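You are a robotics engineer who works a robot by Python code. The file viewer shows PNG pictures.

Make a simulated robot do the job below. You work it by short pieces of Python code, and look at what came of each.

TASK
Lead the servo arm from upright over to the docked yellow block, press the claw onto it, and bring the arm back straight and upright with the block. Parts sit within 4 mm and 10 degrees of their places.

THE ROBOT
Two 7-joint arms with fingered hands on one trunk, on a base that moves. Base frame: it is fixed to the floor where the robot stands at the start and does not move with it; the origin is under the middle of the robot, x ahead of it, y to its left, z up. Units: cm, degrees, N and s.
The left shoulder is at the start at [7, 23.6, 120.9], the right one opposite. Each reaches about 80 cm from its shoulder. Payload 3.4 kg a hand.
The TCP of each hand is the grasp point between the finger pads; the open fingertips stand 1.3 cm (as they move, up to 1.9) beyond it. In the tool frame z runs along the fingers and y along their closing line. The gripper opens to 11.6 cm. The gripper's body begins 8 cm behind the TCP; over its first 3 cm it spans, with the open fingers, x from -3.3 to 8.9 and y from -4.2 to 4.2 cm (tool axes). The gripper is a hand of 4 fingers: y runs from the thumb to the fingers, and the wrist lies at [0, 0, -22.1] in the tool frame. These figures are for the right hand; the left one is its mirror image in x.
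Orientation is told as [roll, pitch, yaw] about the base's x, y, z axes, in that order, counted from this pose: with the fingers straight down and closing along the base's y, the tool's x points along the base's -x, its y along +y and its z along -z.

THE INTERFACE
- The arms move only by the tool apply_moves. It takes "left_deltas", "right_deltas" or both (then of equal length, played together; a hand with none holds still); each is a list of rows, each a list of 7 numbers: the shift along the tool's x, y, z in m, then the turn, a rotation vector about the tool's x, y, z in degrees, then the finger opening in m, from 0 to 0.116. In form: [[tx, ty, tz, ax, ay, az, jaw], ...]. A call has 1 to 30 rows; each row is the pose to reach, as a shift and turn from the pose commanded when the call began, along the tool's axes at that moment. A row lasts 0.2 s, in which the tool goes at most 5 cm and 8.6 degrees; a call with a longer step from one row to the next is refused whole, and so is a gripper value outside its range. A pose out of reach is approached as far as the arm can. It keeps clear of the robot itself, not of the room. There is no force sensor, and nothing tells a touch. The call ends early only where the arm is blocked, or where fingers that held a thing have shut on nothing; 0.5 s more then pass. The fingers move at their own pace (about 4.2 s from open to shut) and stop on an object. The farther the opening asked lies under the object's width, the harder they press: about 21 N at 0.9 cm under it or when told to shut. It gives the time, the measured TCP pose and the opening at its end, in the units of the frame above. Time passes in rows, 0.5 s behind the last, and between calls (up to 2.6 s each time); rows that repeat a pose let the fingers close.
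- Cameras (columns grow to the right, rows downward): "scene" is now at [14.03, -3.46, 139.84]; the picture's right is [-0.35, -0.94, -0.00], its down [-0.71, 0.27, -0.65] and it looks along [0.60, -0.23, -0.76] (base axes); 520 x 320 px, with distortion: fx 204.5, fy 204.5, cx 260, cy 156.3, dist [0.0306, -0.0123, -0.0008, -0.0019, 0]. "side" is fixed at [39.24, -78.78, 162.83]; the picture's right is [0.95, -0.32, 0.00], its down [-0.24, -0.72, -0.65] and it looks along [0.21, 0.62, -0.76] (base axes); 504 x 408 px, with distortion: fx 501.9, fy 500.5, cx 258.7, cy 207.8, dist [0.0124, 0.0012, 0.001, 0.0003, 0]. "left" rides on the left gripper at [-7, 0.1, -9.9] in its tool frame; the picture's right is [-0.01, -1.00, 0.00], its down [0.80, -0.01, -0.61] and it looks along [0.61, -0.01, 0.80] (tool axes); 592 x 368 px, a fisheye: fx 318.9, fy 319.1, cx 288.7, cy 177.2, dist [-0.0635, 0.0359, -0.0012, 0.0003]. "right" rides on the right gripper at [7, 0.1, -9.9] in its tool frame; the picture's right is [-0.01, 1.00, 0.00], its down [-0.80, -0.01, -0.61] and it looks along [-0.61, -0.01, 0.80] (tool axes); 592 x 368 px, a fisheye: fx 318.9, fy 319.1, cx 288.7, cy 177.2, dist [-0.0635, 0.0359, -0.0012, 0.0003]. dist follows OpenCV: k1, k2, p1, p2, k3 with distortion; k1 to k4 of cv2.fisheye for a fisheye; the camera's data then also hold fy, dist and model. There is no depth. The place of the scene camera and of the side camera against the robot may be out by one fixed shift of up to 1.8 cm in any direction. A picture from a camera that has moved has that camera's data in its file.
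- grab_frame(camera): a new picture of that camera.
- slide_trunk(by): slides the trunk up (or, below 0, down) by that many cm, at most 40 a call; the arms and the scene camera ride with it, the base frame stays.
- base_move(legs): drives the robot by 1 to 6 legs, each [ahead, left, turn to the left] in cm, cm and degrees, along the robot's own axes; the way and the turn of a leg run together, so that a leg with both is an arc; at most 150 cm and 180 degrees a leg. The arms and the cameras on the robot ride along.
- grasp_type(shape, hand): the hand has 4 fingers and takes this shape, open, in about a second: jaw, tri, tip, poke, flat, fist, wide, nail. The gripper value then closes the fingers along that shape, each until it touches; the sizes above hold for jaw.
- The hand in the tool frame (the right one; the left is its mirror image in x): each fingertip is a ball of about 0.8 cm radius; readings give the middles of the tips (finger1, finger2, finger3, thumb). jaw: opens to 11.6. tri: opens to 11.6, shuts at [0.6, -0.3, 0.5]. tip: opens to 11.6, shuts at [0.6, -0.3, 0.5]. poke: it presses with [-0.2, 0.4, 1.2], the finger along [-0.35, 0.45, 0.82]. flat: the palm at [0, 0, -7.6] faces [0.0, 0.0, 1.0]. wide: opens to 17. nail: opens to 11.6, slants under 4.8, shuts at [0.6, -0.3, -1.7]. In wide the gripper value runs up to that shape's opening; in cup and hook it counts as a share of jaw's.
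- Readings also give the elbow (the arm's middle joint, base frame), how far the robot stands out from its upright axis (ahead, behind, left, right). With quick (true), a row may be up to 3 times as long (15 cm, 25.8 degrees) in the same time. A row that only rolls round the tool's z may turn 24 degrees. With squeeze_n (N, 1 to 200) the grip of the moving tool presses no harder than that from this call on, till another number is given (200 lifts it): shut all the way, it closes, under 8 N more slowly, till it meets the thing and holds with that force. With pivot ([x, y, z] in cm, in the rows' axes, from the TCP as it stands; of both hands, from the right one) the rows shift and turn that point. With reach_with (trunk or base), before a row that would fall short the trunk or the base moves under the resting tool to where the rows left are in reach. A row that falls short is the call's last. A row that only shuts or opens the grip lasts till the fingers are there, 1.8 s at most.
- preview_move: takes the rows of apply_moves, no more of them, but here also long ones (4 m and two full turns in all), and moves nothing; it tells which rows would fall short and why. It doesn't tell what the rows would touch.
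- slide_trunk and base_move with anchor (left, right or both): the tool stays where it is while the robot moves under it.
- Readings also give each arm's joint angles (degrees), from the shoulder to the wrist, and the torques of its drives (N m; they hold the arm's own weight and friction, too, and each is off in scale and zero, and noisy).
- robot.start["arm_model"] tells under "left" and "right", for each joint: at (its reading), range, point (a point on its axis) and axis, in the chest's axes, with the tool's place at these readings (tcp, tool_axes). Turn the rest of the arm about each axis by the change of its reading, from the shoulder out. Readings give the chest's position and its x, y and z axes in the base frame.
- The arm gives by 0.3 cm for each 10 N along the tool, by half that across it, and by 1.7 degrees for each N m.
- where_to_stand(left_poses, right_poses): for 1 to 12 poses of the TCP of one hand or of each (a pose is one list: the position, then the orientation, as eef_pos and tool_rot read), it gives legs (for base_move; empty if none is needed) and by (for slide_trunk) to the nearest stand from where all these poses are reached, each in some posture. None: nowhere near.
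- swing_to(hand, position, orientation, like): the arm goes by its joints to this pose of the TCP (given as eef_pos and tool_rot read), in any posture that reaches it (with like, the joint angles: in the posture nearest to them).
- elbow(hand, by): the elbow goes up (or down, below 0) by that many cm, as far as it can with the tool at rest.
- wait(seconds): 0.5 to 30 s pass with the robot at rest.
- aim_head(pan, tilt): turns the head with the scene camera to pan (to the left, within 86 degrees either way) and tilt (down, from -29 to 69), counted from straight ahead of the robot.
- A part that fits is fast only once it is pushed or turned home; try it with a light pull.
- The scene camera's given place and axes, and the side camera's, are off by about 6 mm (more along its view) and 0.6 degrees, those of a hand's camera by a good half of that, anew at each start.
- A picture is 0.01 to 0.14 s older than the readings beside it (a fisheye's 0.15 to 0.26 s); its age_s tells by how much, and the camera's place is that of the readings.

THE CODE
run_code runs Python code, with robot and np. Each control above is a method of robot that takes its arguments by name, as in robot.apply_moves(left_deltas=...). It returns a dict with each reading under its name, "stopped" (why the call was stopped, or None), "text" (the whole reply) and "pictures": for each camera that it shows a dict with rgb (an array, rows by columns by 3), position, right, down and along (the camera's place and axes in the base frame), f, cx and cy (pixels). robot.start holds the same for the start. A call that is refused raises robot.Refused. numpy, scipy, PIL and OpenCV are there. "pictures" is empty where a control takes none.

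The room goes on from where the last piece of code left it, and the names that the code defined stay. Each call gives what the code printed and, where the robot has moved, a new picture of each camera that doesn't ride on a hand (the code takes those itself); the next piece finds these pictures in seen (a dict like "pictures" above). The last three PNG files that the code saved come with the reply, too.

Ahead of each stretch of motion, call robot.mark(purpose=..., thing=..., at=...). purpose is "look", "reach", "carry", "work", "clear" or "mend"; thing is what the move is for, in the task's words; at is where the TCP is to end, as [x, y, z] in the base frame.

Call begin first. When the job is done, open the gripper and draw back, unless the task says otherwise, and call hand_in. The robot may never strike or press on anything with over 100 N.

Request:
begin()

```text
The code runs in /workdir/runs/start0.
time_s: 0.0
left_eef_pos: [41.19, -0.23, 113.49]
left_tool_rot: [0.1, 0.1, 0.0]
left_grip_width: 11.6
left_shape: jaw
left_fingertips: [[-1.88, 6.61, 0.51], [1.96, 6.58, 0.46], [1.91, -6.61, 0.51], [-1.89, -6.64, 0.49]]
left_joint angles: [97.3, 14.2, -71.6, 93.1, -81.5, 109.5, -8.5]
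left_joint torques: [11.56, -0.61, 6.15, -0.41, -0.06, -0.06, 0.02]
left_elbow: [33.56, 27.82, 125.3]
right_eef_pos: [39.65, -32.32, 109.94]
right_tool_rot: [0.0, 0.0, 0.0]
right_grip_width: 11.6
right_shape: jaw
right_fingertips: [[1.89, 6.58, 0.44], [-1.83, 6.54, 0.44], [-1.86, -6.64, 0.48], [1.98, -6.62, 0.46]]
right_joint angles: [-14.6, 116.8, 25.0, 116.8, 116.8, -85.6, -54.9]
right_joint torques: [5.52, 7.02, 5.14, -2.23, 0.0, -0.03, -0.01]
right_elbow: [12.9, -47.59, 133.06]
trunk travel left (down, up): [-71.5, 22.5]
robot x, y, heading: [-0.21, -0.07, 0.1]
stands out: [50.7, 26.3, 34.0, 55.3]
chest position: [0.27, -0.01, 120.79]
chest axes: [[1.0, 0.0, -0.0025], [0.0, 1.0, 0.0012], [0.0025, -0.0012, 1.0]]
head pan, tilt: [-20.7, 49.6]
at 0 s; pictures: scene, side
```

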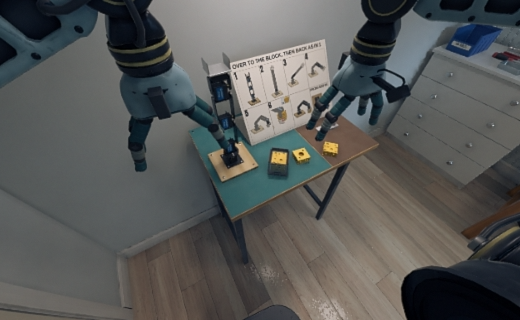

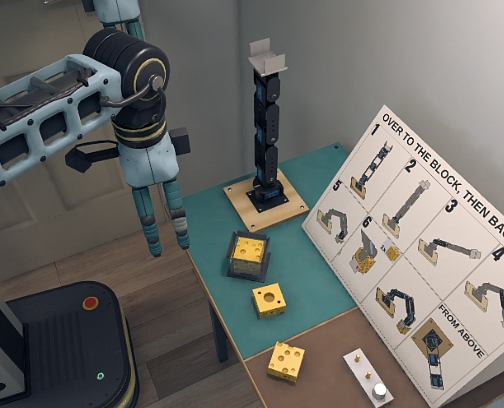

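```python
from PIL import Image
import cv2, json
print(robot.start.keys())
print({k:v for k,v in robot.start.items() if k not in ('pictures',)})
def save(p,name,s=3,box=None):
    im=Image.fromarray(np.asarray(p['rgb']).astype(np.uint8))
    if box: im=im.crop(box)
    im=im.resize((int(im.width*s),int(im.height*s)),Image.LANCZOS); im.save(name)
P={}
for c in ['scene','side','left','right']:
    r=robot.grab_frame(camera=c); P[c]=r['pictures'][c]
    print(c,{k:v for k,v in P[c].items() if k!='rgb'})
save(P['side'],'side.png',3)
save(P['left'],'left.png',2)
save(P['right'],'right.png',2)
```

```text
dict_keys(['stopped', 'text', 'time_s', 'left_eef_pos', 'left_tool_rot', 'left_grip_width', 'left_shape', 'left_fingertips', 'left_joint angles', 'left_joint torques', 'left_elbow', 'right_eef_pos', 'right_tool_rot', 'right_grip_width', 'right_shape', 'right_fingertips', 'right_joint angles', 'right_joint torques', 'right_elbow', 'trunk travel left (down, up)', 'robot x, y, heading', 'stands out', 'chest position', 'chest axes', 'head pan, tilt', 'pictures', 'arm_model'])
{'stopped': None, 'text': 'time_s: 0.0\nleft_eef_pos: [41.19, -0.23, 113.49]\nleft_tool_rot: [0.1, 0.1, 0.0]\nleft_grip_width: 11.6\nleft_shape: jaw\nleft_fingertips: [[-1.88, 6.61, 0.51], [1.96, 6.58, 0.46], [1.91, -6.61, 0.51], [-1.89, -6.64, 0.49]]\nleft_joint angles: [97.3, 14.2, -71.6, 93.1, -81.5, 109.5, -8.5]\nleft_joint torques: [11.56, -0.61, 6.15, -0.41, -0.06, -0.06, 0.02]\nleft_elbow: [33.56, 27.82, 125.3]\nright_eef_pos: [39.65, -32.32, 109.94]\nright_tool_rot: [0.0, 0.0, 0.0]\nright_grip_width: 11.6\nright_shape: jaw\nright_fingertips: [[1.89, 6.58, 0.44], [-1.83, 6.54, 0.44], [-1.86, -6.64, 0.48], [1.98, -6.62, 0.46]]\nright_joint angles: [-14.6, 116.8, 25.0, 116.8, 116.8, -85.6, -54.9]\nright_joint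 torques: [5.52, 7.02, 5.14, -2.23, 0.0, -0.03, -0.01]\nright_elbow: [12.9, -47.59, 133.06]\ntrunk travel left (down, up): [-71.5, 22.5]\nrobot x, y, heading: [-0.21, -0.07, 0.1]\nstands out: [50.7, 26.3, 34.0, 55.3]\nchest position: [0.27, -0.01, 120.79]\nchest axes: [[1.0, 0.0, -0.0025], [0.0, 1.0, 0.0012], [0.0025, -0.0012, 1.0]]\nhead pan, tilt: [-20.7, 49.6]', 'time_s': 0.0, 'left_eef_pos': [41.19, -0.23, 113.49], 'left_tool_rot': [0.1, 0.1, 0.0], 'left_grip_width': 11.6, 'left_shape': 'jaw', 'left_fingertips': [[-1.88, 6.61, 0.51], [1.96, 6.58, 0.46], [1.91, -6.61, 0.51], [-1.89, -6.64, 0.49]], 'left_joint angles': [97.3, 14.2, -71.6, 93.1, -81.5, 109.5, -8.5], 'left_joint torques': [11.56, -0.61, 6.15, -0.41, -0.06, -0.06, 0.02], 'left_elbow': [33.56, 27.82, 125.3], 'right_eef_pos': [39.65, -32.32, 109.94], 'right_tool_rot': [0.0, 0.0, 0.0], 'right_grip_width': 11.6, 'right_shape': 'jaw', 'right_fingertips': [[1.89, 6.58, 0.44], [-1.83, 6.54, 0.44], [-1.86, -6.64, 0.48], [1.98, -6.62, 0.46]], 'right_joint angles': [-14.6, 116.8, 25.0, 116.8, 116.8, -85.6, -54.9], 'right_joint torques': [5.52, 7.02, 5.14, -2.23, 0.0, -0.03, -0.01], 'right_elbow': [12.9, -47.59, 133.06], 'trunk travel left (down, up)': [-71.5, 22.5], 'robot x, y, heading': [-0.21, -0.07, 0.1], 'stands out': [50.7, 26.3, 34.0, 55.3], 'chest position': [0.27, -0.01, 120.79], 'chest axes': [[1.0, 0.0, -0.0025], [0.0, 1.0, 0.0012], [0.0025, -0.0012, 1.0]], 'head pan, tilt': [-20.7, 49.6], 'arm_model': {'left': {'at': [97.28, 14.23, -71.64, 93.12, -81.46, 109.53, -8.47], 'range': [[-66.0, 170.0], [-23.0, 147.0], [-147.0, 147.0], [2.0, 144.0], [-164.0, 164.0], [-115.0, 115.0], [-172.0, 172.0]], 'point': [[6.7, 17.07, 0.01], [6.7, 23.76, 0.0], [14.59, 25.77, 1.02], [33.53, 27.85, 4.4], [37.66, 19.36, 8.08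], [40.5, 0.13, 15.02], [40.53, 0.13, 9.52]], 'axis': [[0.0, -1.0, 0.0012], [-0.1292, 0.0012, 0.9916], [-0.9612, -0.246, -0.125], [0.1994, -0.3064, -0.9308], [-0.138, 0.9316, -0.3363], [0.989, 0.1478, 0.0037], [-0.0039, 0.0015, 1.0]], 'slides': [False, False, False, False, False, False, False], 'tcp': [40.59, 0.1, -7.12], 'tool_axes': [[-1.0, -0.0005, -0.0039], [-0.0005, 1.0, -0.0015], [0.0039, -0.0015, -1.0]]}, 'right': {'at': [-14.58, 116.82, 25.01, 116.8, 116.82, -85.64, -54.9], 'range': [[-66.0, 170.0], [-23.0, 147.0], [-147.0, 147.0], [2.0, 144.0], [-164.0, 164.0], [-115.0, 115.0], [-172.0, 172.0]], 'point': [[6.7, -16.77, 0.05], [6.7, -23.46, 0.05], [7.62, -30.78, 3.65], [12.56, -47.31, 12.43], [22.04, -43.78, 13.02], [38.89, -31.97, 11.51], [38.92, -31.98, 6.01]], 'axis': [[0.0, -1.0, 0.0012], [-0.9684, 0.0003, 0.2494], [0.1125, -0.8919, 0.438], [-0.2077, 0.41, 0.8881], [0.8166, 0.5725, -0.0734], [0.5743, -0.8186, 0.0041], [0.0045, -0.0018, -1.0]], 'slides': [False, False, False, False, False, False, False], 'tcp': [38.99, -32.01, -10.63], 'tool_axes': [[-1.0, 0.0008, -0.0045], [0.0008, 1.0, -0.0018], [0.0045, -0.0018, -1.0]]}}}
scene {'position': array([ 14.03,  -3.46, 139.84]), 'right': array([-3.538e-01, -9.353e-01, -3.000e-04]), 'down': array([-0.7137,  0.2702, -0.6462]), 'along': array([ 0.6045, -0.2285, -0.7631]), 'f': 204.5, 'cx': 260.0, 'cy': 156.3, 'fy': 204.5, 'dist': array([ 0.0306, -0.0123, -0.0008, -0.0019,  0.    ]), 'model': 'radial', 'age_s': 0.035}
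side {'position': array([ 39.24, -78.78, 162.83]), 'right': array([ 0.9482, -0.3178,  0.    ]), 'down': array([-0.2418, -0.7215, -0.6488]), 'along': array([ 0.2062,  0.6152, -0.761 ]), 'f': 501.9, 'cx': 258.7, 'cy': 207.8, 'fy': 500.5, 'dist': array([0.0124, 0.0012, 0.001 , 0.0003, 0.    ]), 'model': 'radial', 'age_s': 0.058}
left {'position': array([4.8150e+01, 1.0000e-02, 1.2341e+02]), 'right': array([ 0.0091, -1.    , -0.0018]), 'down': array([-0.7943, -0.0083,  0.6074]), 'along': array([-0.6074, -0.004 , -0.7944]), 'f': 318.9, 'cx': 288.7, 'cy': 177.2, 'fy': 319.1, 'dist': array([-0.0635,  0.0359, -0.0012,  0.0003]), 'model': 'fisheye', 'age_s': 0.185}
right {'position': array([ 32.45, -32.29, 120.06]), 'right': array([0.0081, 1.    , 0.0015]), 'down': array([ 0.7951, -0.0074,  0.6063]), 'along': array([ 0.6064, -0.0037, -0.7951]), 'f': 318.9, 'cx': 288.7, 'cy': 177.2, 'fy': 319.1, 'dist': array([-0.0635,  0.0359, -0.0012,  0.0003]), 'model': 'fisheye', 'age_s': 0.2}
at 0 s; pictures: side.png, left.png, right.png
```

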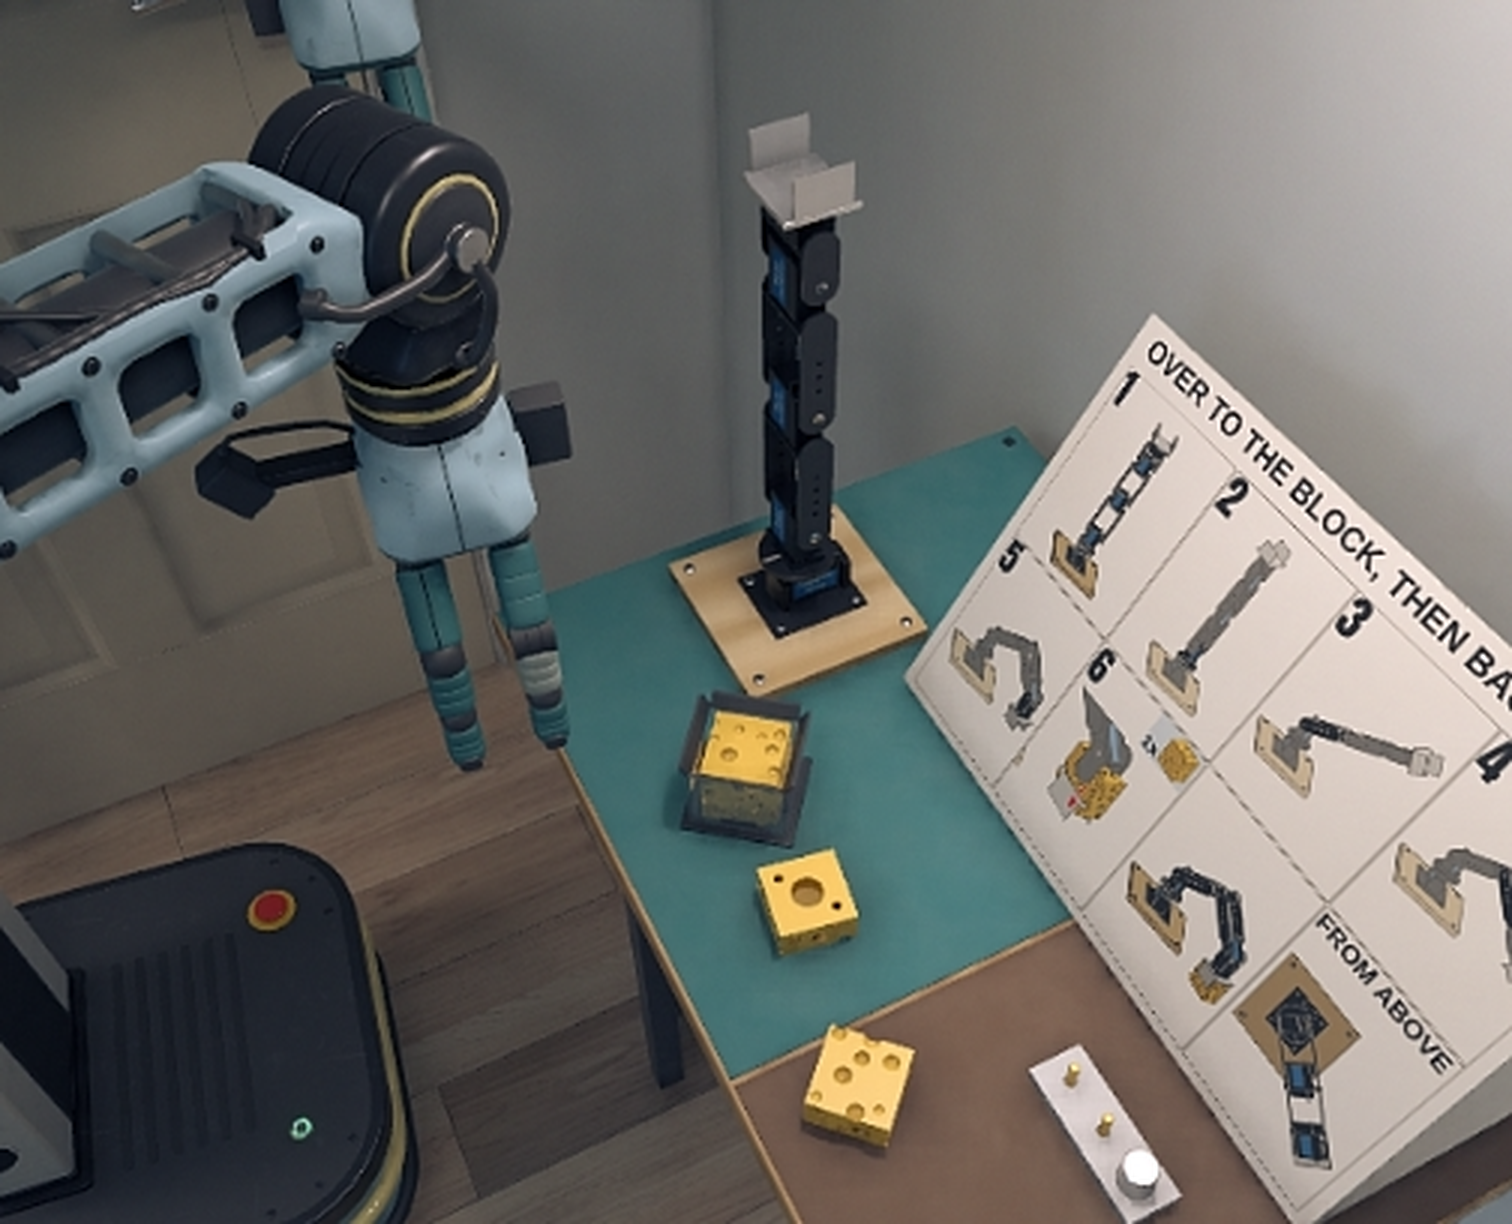

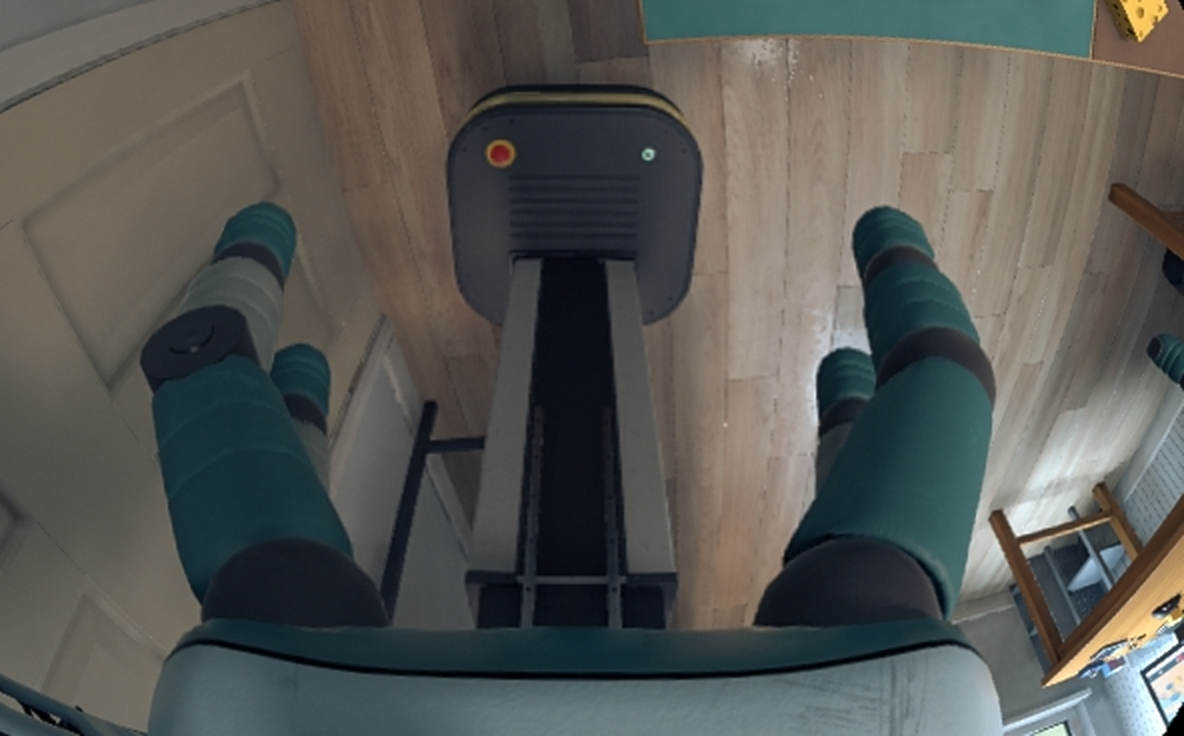

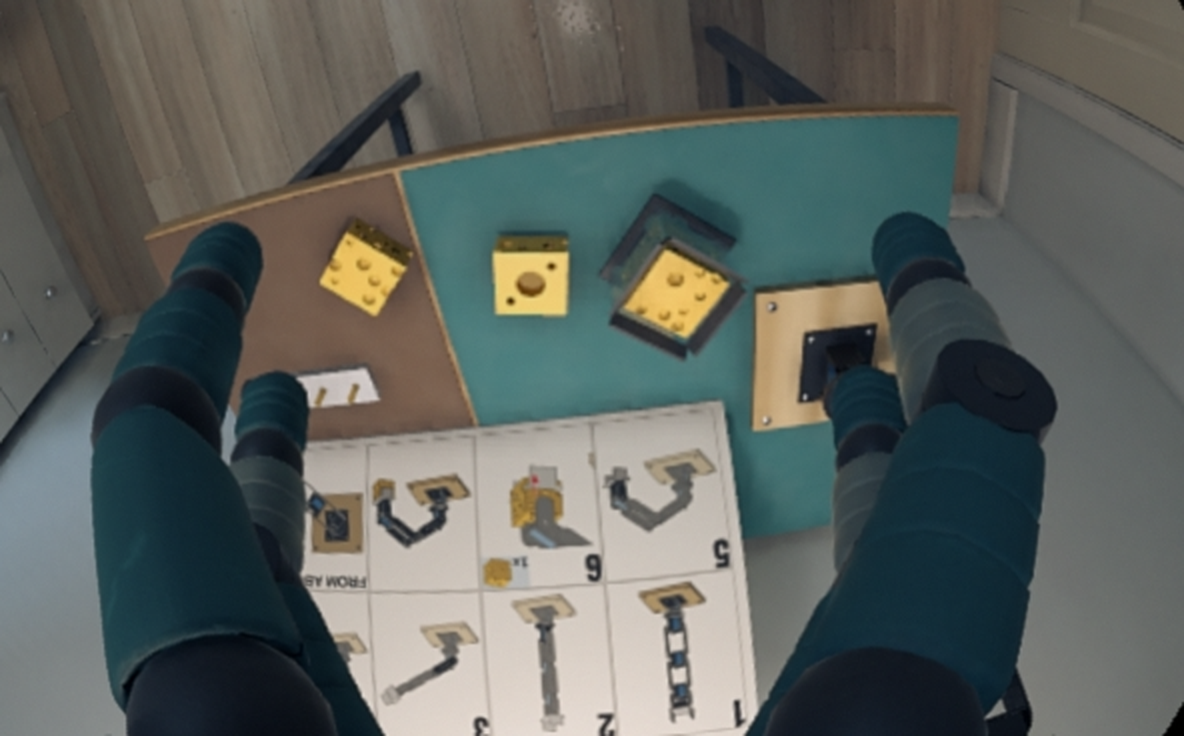

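```python
def avg(c,n=8):
    ims=[];
    for i in range(n):
        p=robot.grab_frame(camera=c)['pictures'][c]; ims.append(np.asarray(p['rgb']).astype(float))
    p=dict(p); print(c,'noise',np.std(ims,0).mean()); p['rgb']=np.mean(ims,0); return p
for c in ['scene','side','right']: P[c]=avg(c)
save(P['scene'],'a.png',7,(180,30,390,230))
save(P['side'],'b.png',5,(290,95,504,408))
save(P['side'],'c.png',6,(200,25,330,295))
```

```text
scene noise 0.6901310079455342
side noise 0.6904910456230302
right noise 4.938339722091516
at 0 s; pictures: a.png, b.png, c.png
```

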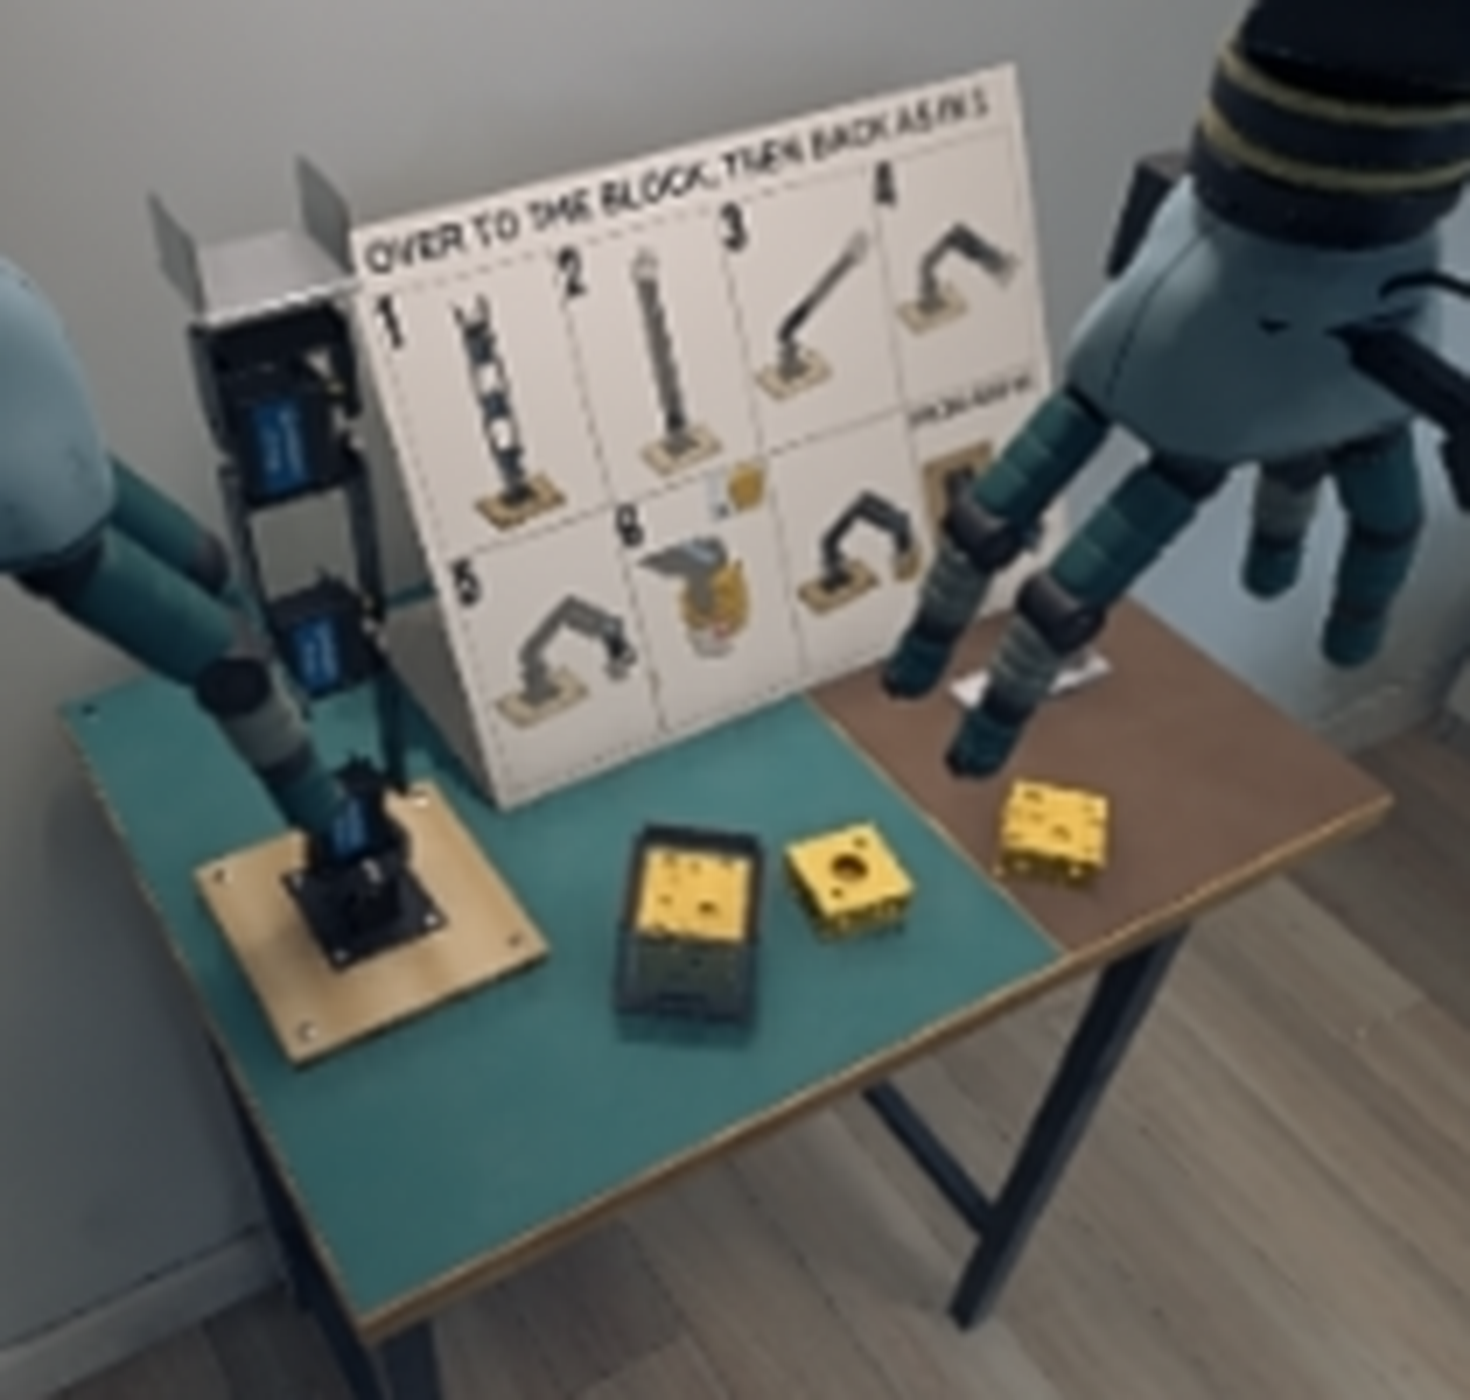

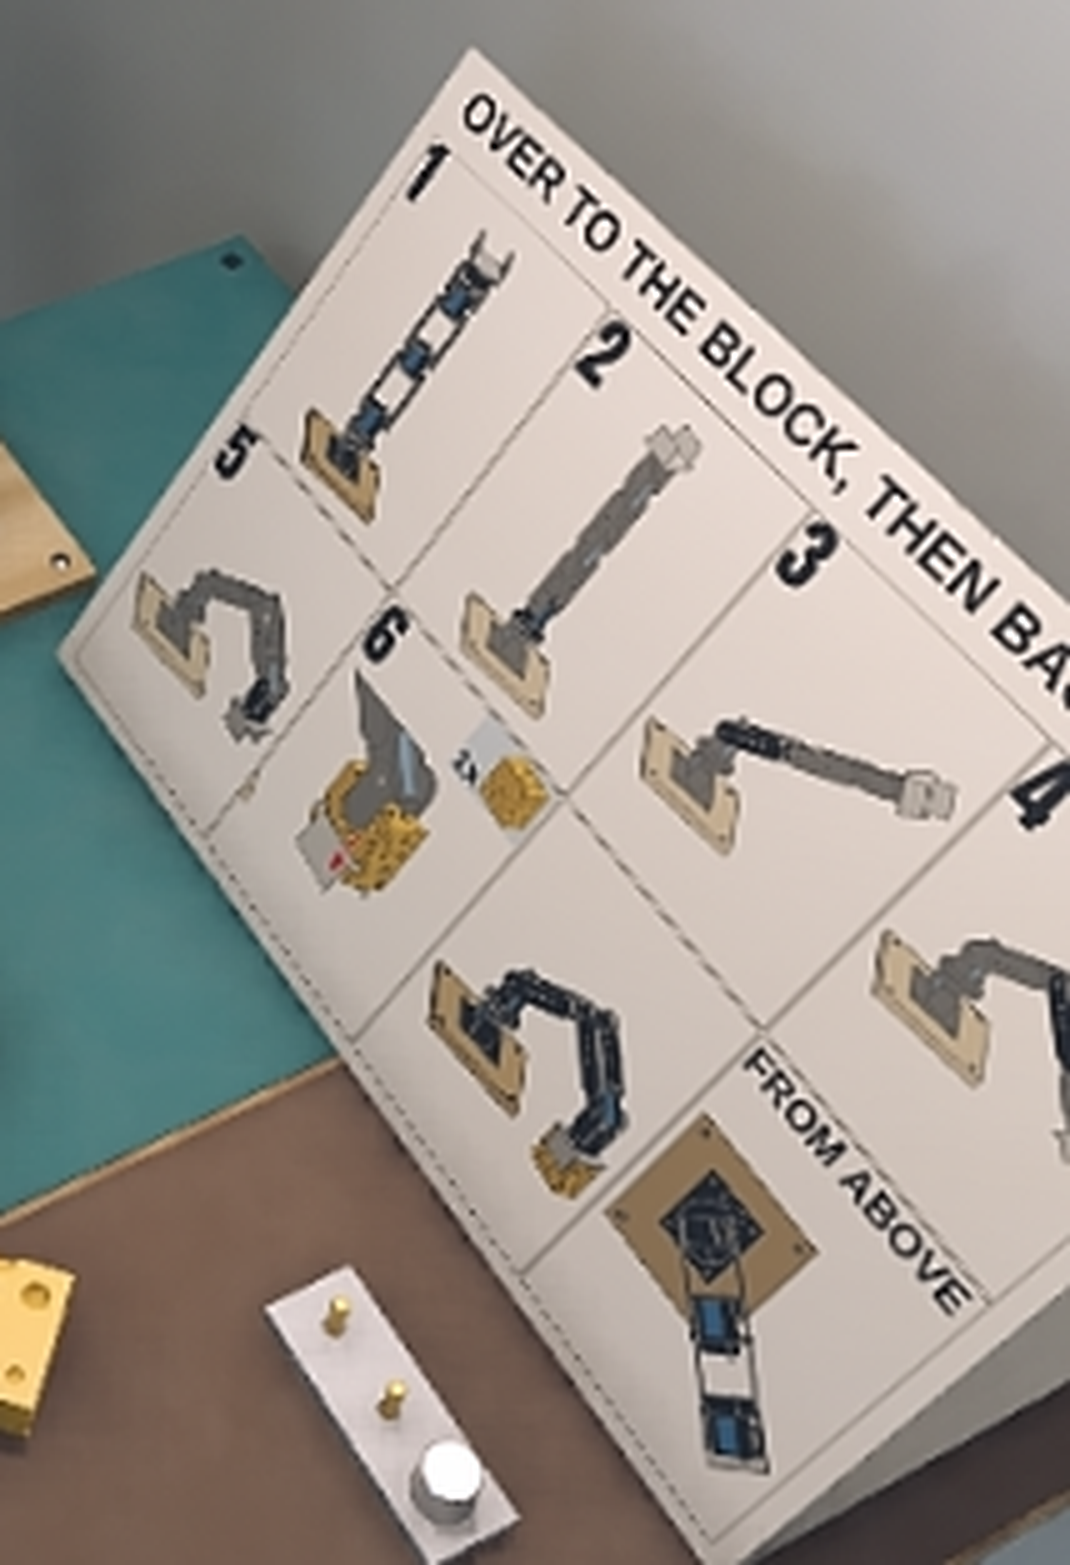

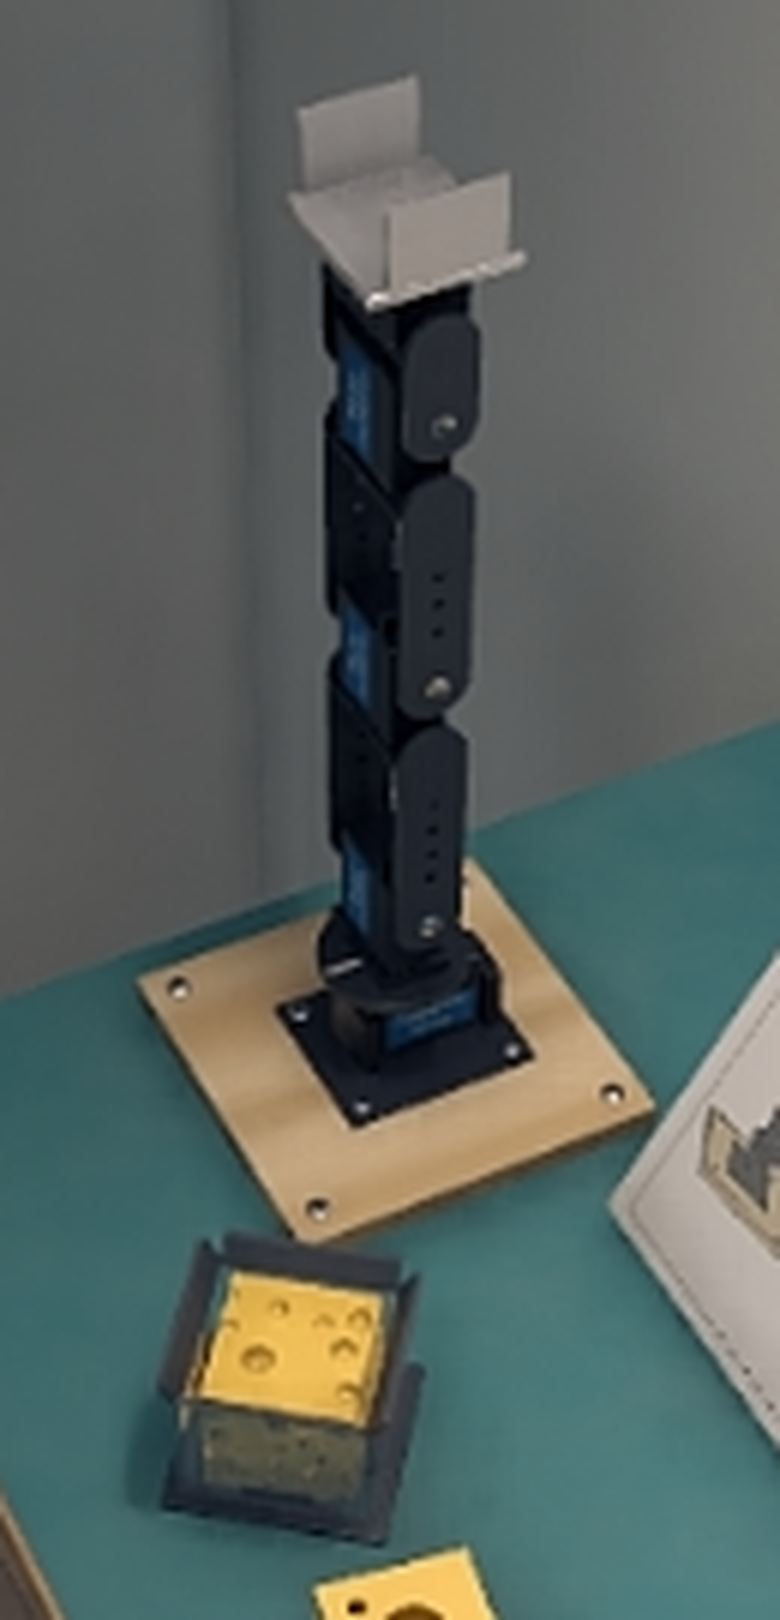

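```python
from PIL import ImageDraw
from scipy.spatial.transform import Rotation as Rot
from scipy.optimize import least_squares
np.set_printoptions(precision=3,suppress=True,linewidth=160)
def camR(p):
    M=np.array([p['right'],p['down'],p['along']],float); u,s,vt=np.linalg.svd(M); return u@vt
def proj(p,X):
    X=np.atleast_2d(np.asarray(X,float)); c=(X-p['position'])@camR(p).T; d=p['dist']
    if p['model']=='fisheye':
        r=np.hypot(c[:,0],c[:,1])+1e-12; th=np.arctan2(r,c[:,2]); t=th*(1+d[0]*th**2+d[1]*th**4+d[2]*th**6+d[3]*th**8)
        x=c[:,0]/r*t;y=c[:,1]/r*t
    else:
        a=c[:,0]/c[:,2];b=c[:,1]/c[:,2];r2=a*a+b*b;k=1+d[0]*r2+d[1]*r2**2+d[4]*r2**3
        x=a*k+2*d[2]*a*b+d[3]*(r2+2*a*a);y=b*k+d[2]*(r2+2*b*b)+2*d[3]*a*b
    return np.c_[p['f']*x+p['cx'],p['fy']*y+p['cy']]
def ray(p,uv):
    K=np.array([[p['f'],0,p['cx']],[0,p['fy'],p['cy']],[0,0,1]]);q=np.array(uv,float).reshape(1,1,2)
    if p['model']=='fisheye': n=cv2.fisheye.undistortPoints(q,K,np.array(p['dist'],float))
    else: n=cv2.undistortPoints(q,K,np.array(p['dist'],float))
    v=camR(p).T@np.r_[n.ravel(),1];return v/np.linalg.norm(v)
def onz(p,uv,z):
    v=ray(p,uv);return p['position']+v*(z-p['position'][2])/v[2]
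def tri(obs):
    A=np.zeros((3,3));b=np.zeros(3)
    for p,uv in obs:
        v=ray(p,uv);M=np.eye(3)-np.outer(v,v);A+=M;b+=M@p['position']
    X=np.linalg.solve(A,b);return X,[ (proj(p,X)[0]-uv).round(1) for p,uv in obs]
def grid(p,name,box,s,step=10,gamma=1.0,pts=None,lines=None):
    a=np.clip(np.asarray(p['rgb'],float)/255,0,1)**gamma*255
    im=Image.fromarray(a.astype(np.uint8)).crop(box);im=im.resize((im.width*s,im.height*s),Image.BICUBIC);d=ImageDraw.Draw(im)
    T=lambda u,v:((u-box[0]+.5)*s,(v-box[1]+.5)*s)
    if step:
      for u in range((box[0]//step+1)*step,box[2],step):
        d.text((T(u,0)[0]-8,0),str(u),fill=(255,0,0))
        for v in range((box[1]//step+1)*step,box[3],step):
            x,y=T(u,v);d.line([x-2,y,x+2,y],fill=(255,0,0));d.line([x,y-2,x,y+2],fill=(255,0,0))
      for v in range((box[1]//step+1)*step,box[3],step): d.text((0,T(0,v)[1]-5),str(v),fill=(255,0,0))
    if pts is not None:
        for u,v in proj(p,pts):
            x,y=T(u,v);d.ellipse([x-3,y-3,x+3,y+3],outline=(0,255,0))
    if lines is not None:
        for a_,b_ in lines:
            q=proj(p,np.linspace(a_,b_,8));d.line([T(*w) for w in q],fill=(0,255,0))
    im.save(name)
grid(P['right'],'a.png',(235,40,490,230),6,gamma=.7)
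grid(P['side'],'b.png',(215,160,320,330),9,gamma=.7)
grid(P['scene'],'c.png',(185,120,320,230),10,gamma=.7)
```

```text
at 0 s; pictures: a.png, b.png, c.png
```

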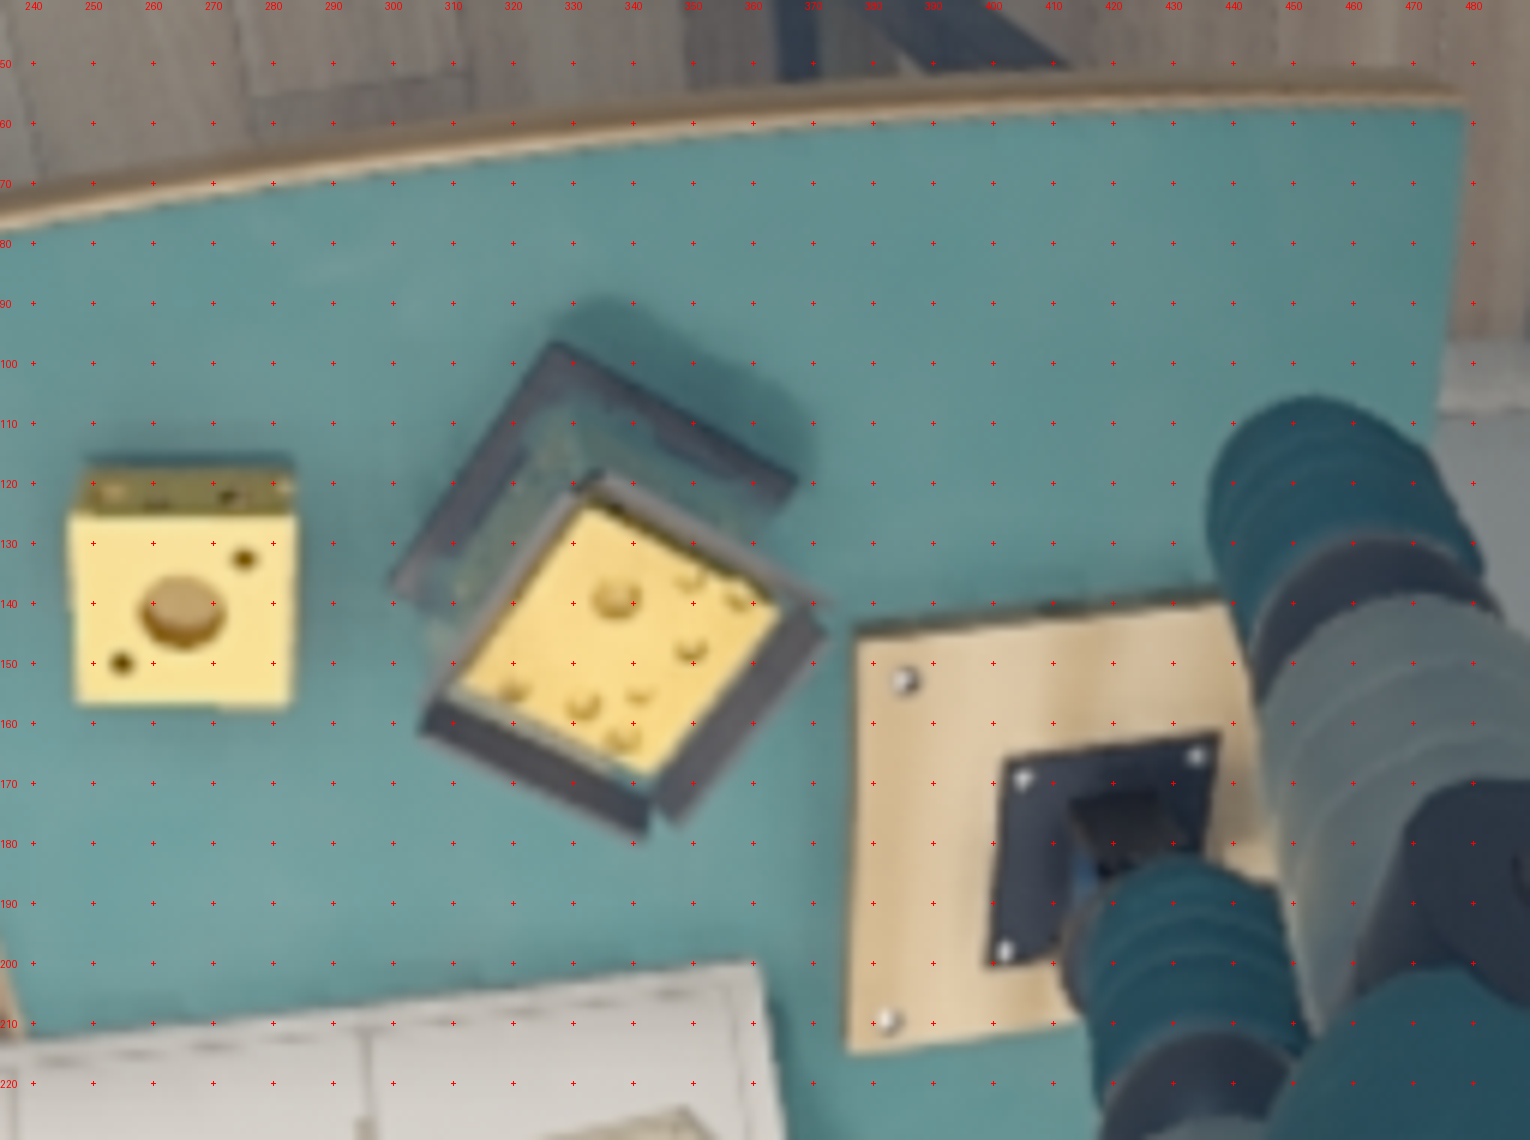

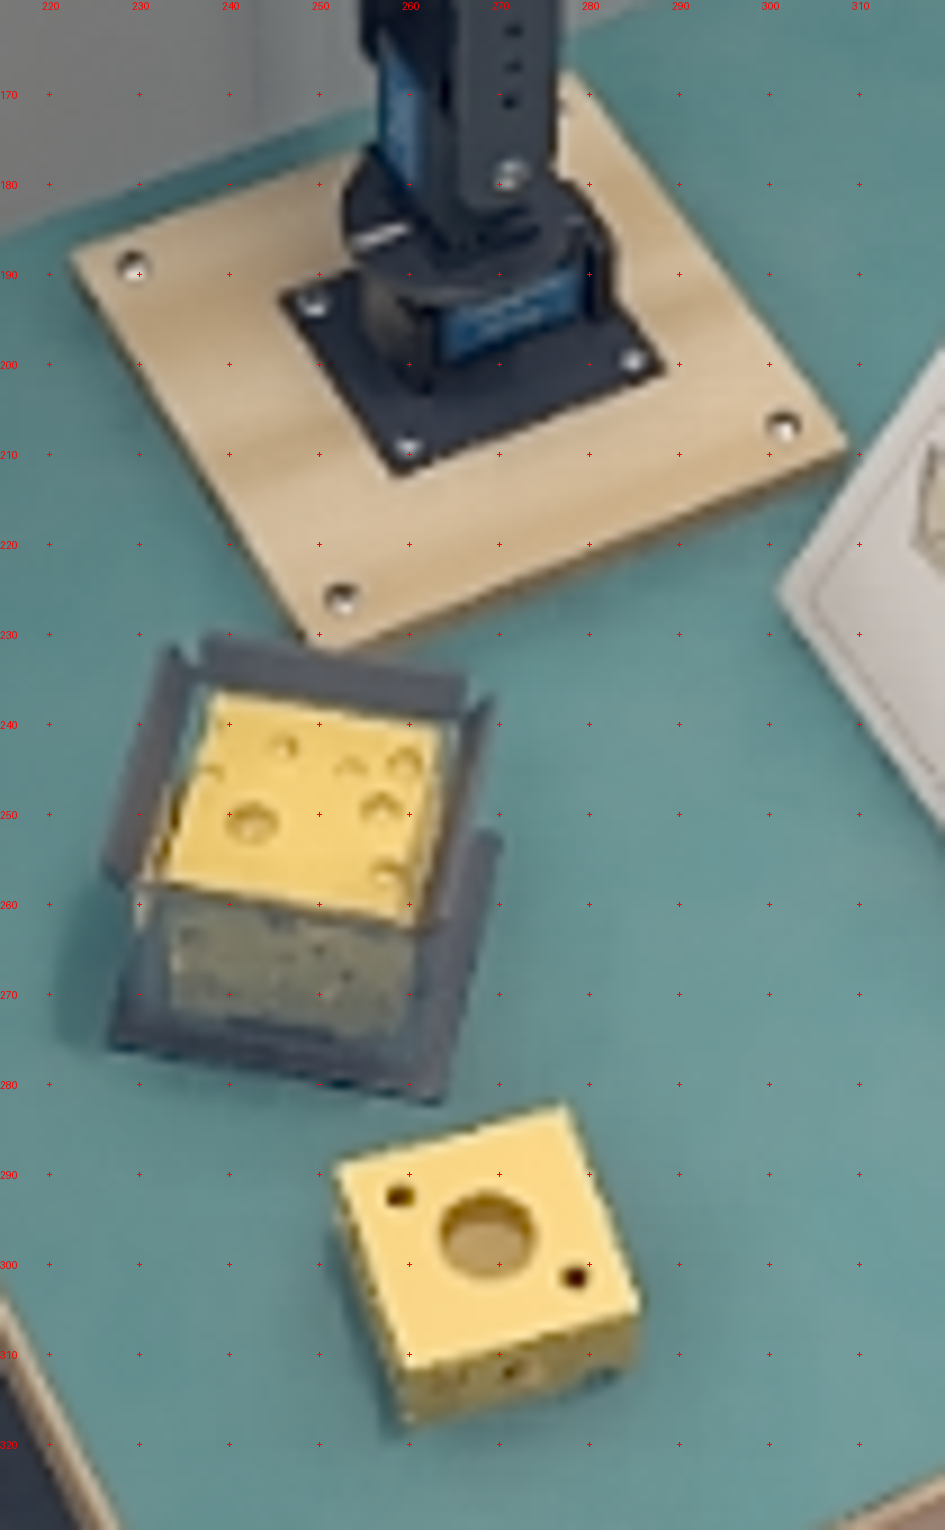

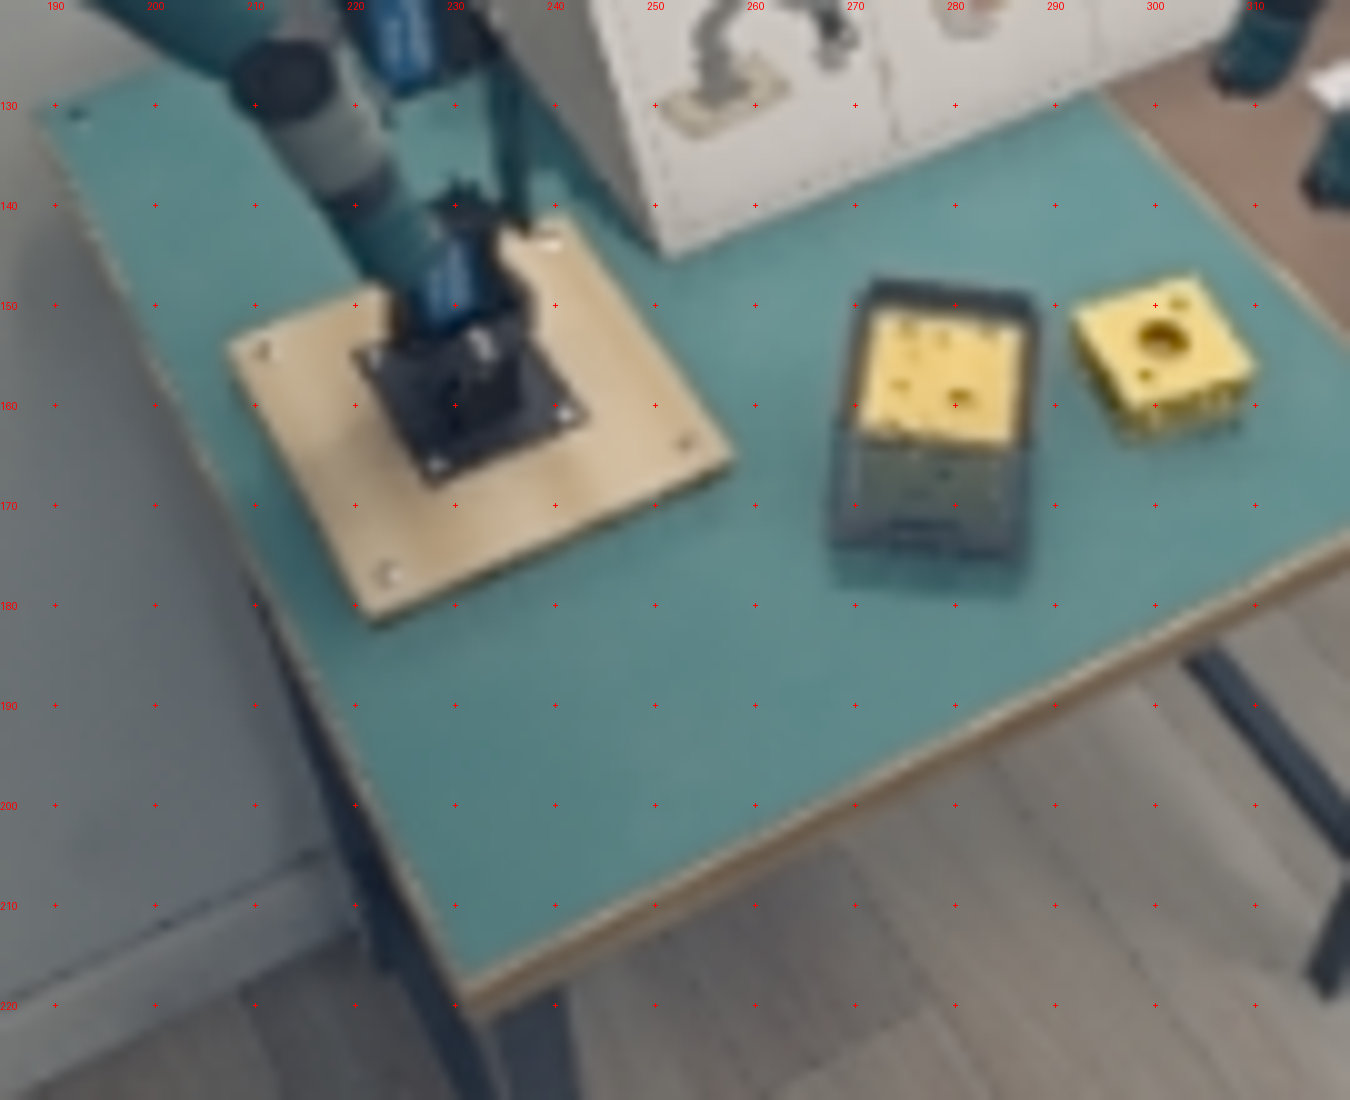

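```python
grid(P['side'],'a.png',(235,30,305,150),12,gamma=.6)
grid(P['scene'],'b.png',(190,45,255,150),13,gamma=.6)
def Rtool(rpy): return Rot.from_euler('xyz',rpy,degrees=True).as_matrix()@np.diag([-1,1,-1.])
S=robot.start
def tips(S,h): return np.array(S[h+'_eef_pos'])+np.array(S[h+'_fingertips'])@Rtool(S[h+'_tool_rot']).T
grid(P['side'],'c.png',(120,170,220,290),10,gamma=.7,pts=tips(S,'right'))
```

```text
at 0 s; pictures: a.png, b.png, c.png
```

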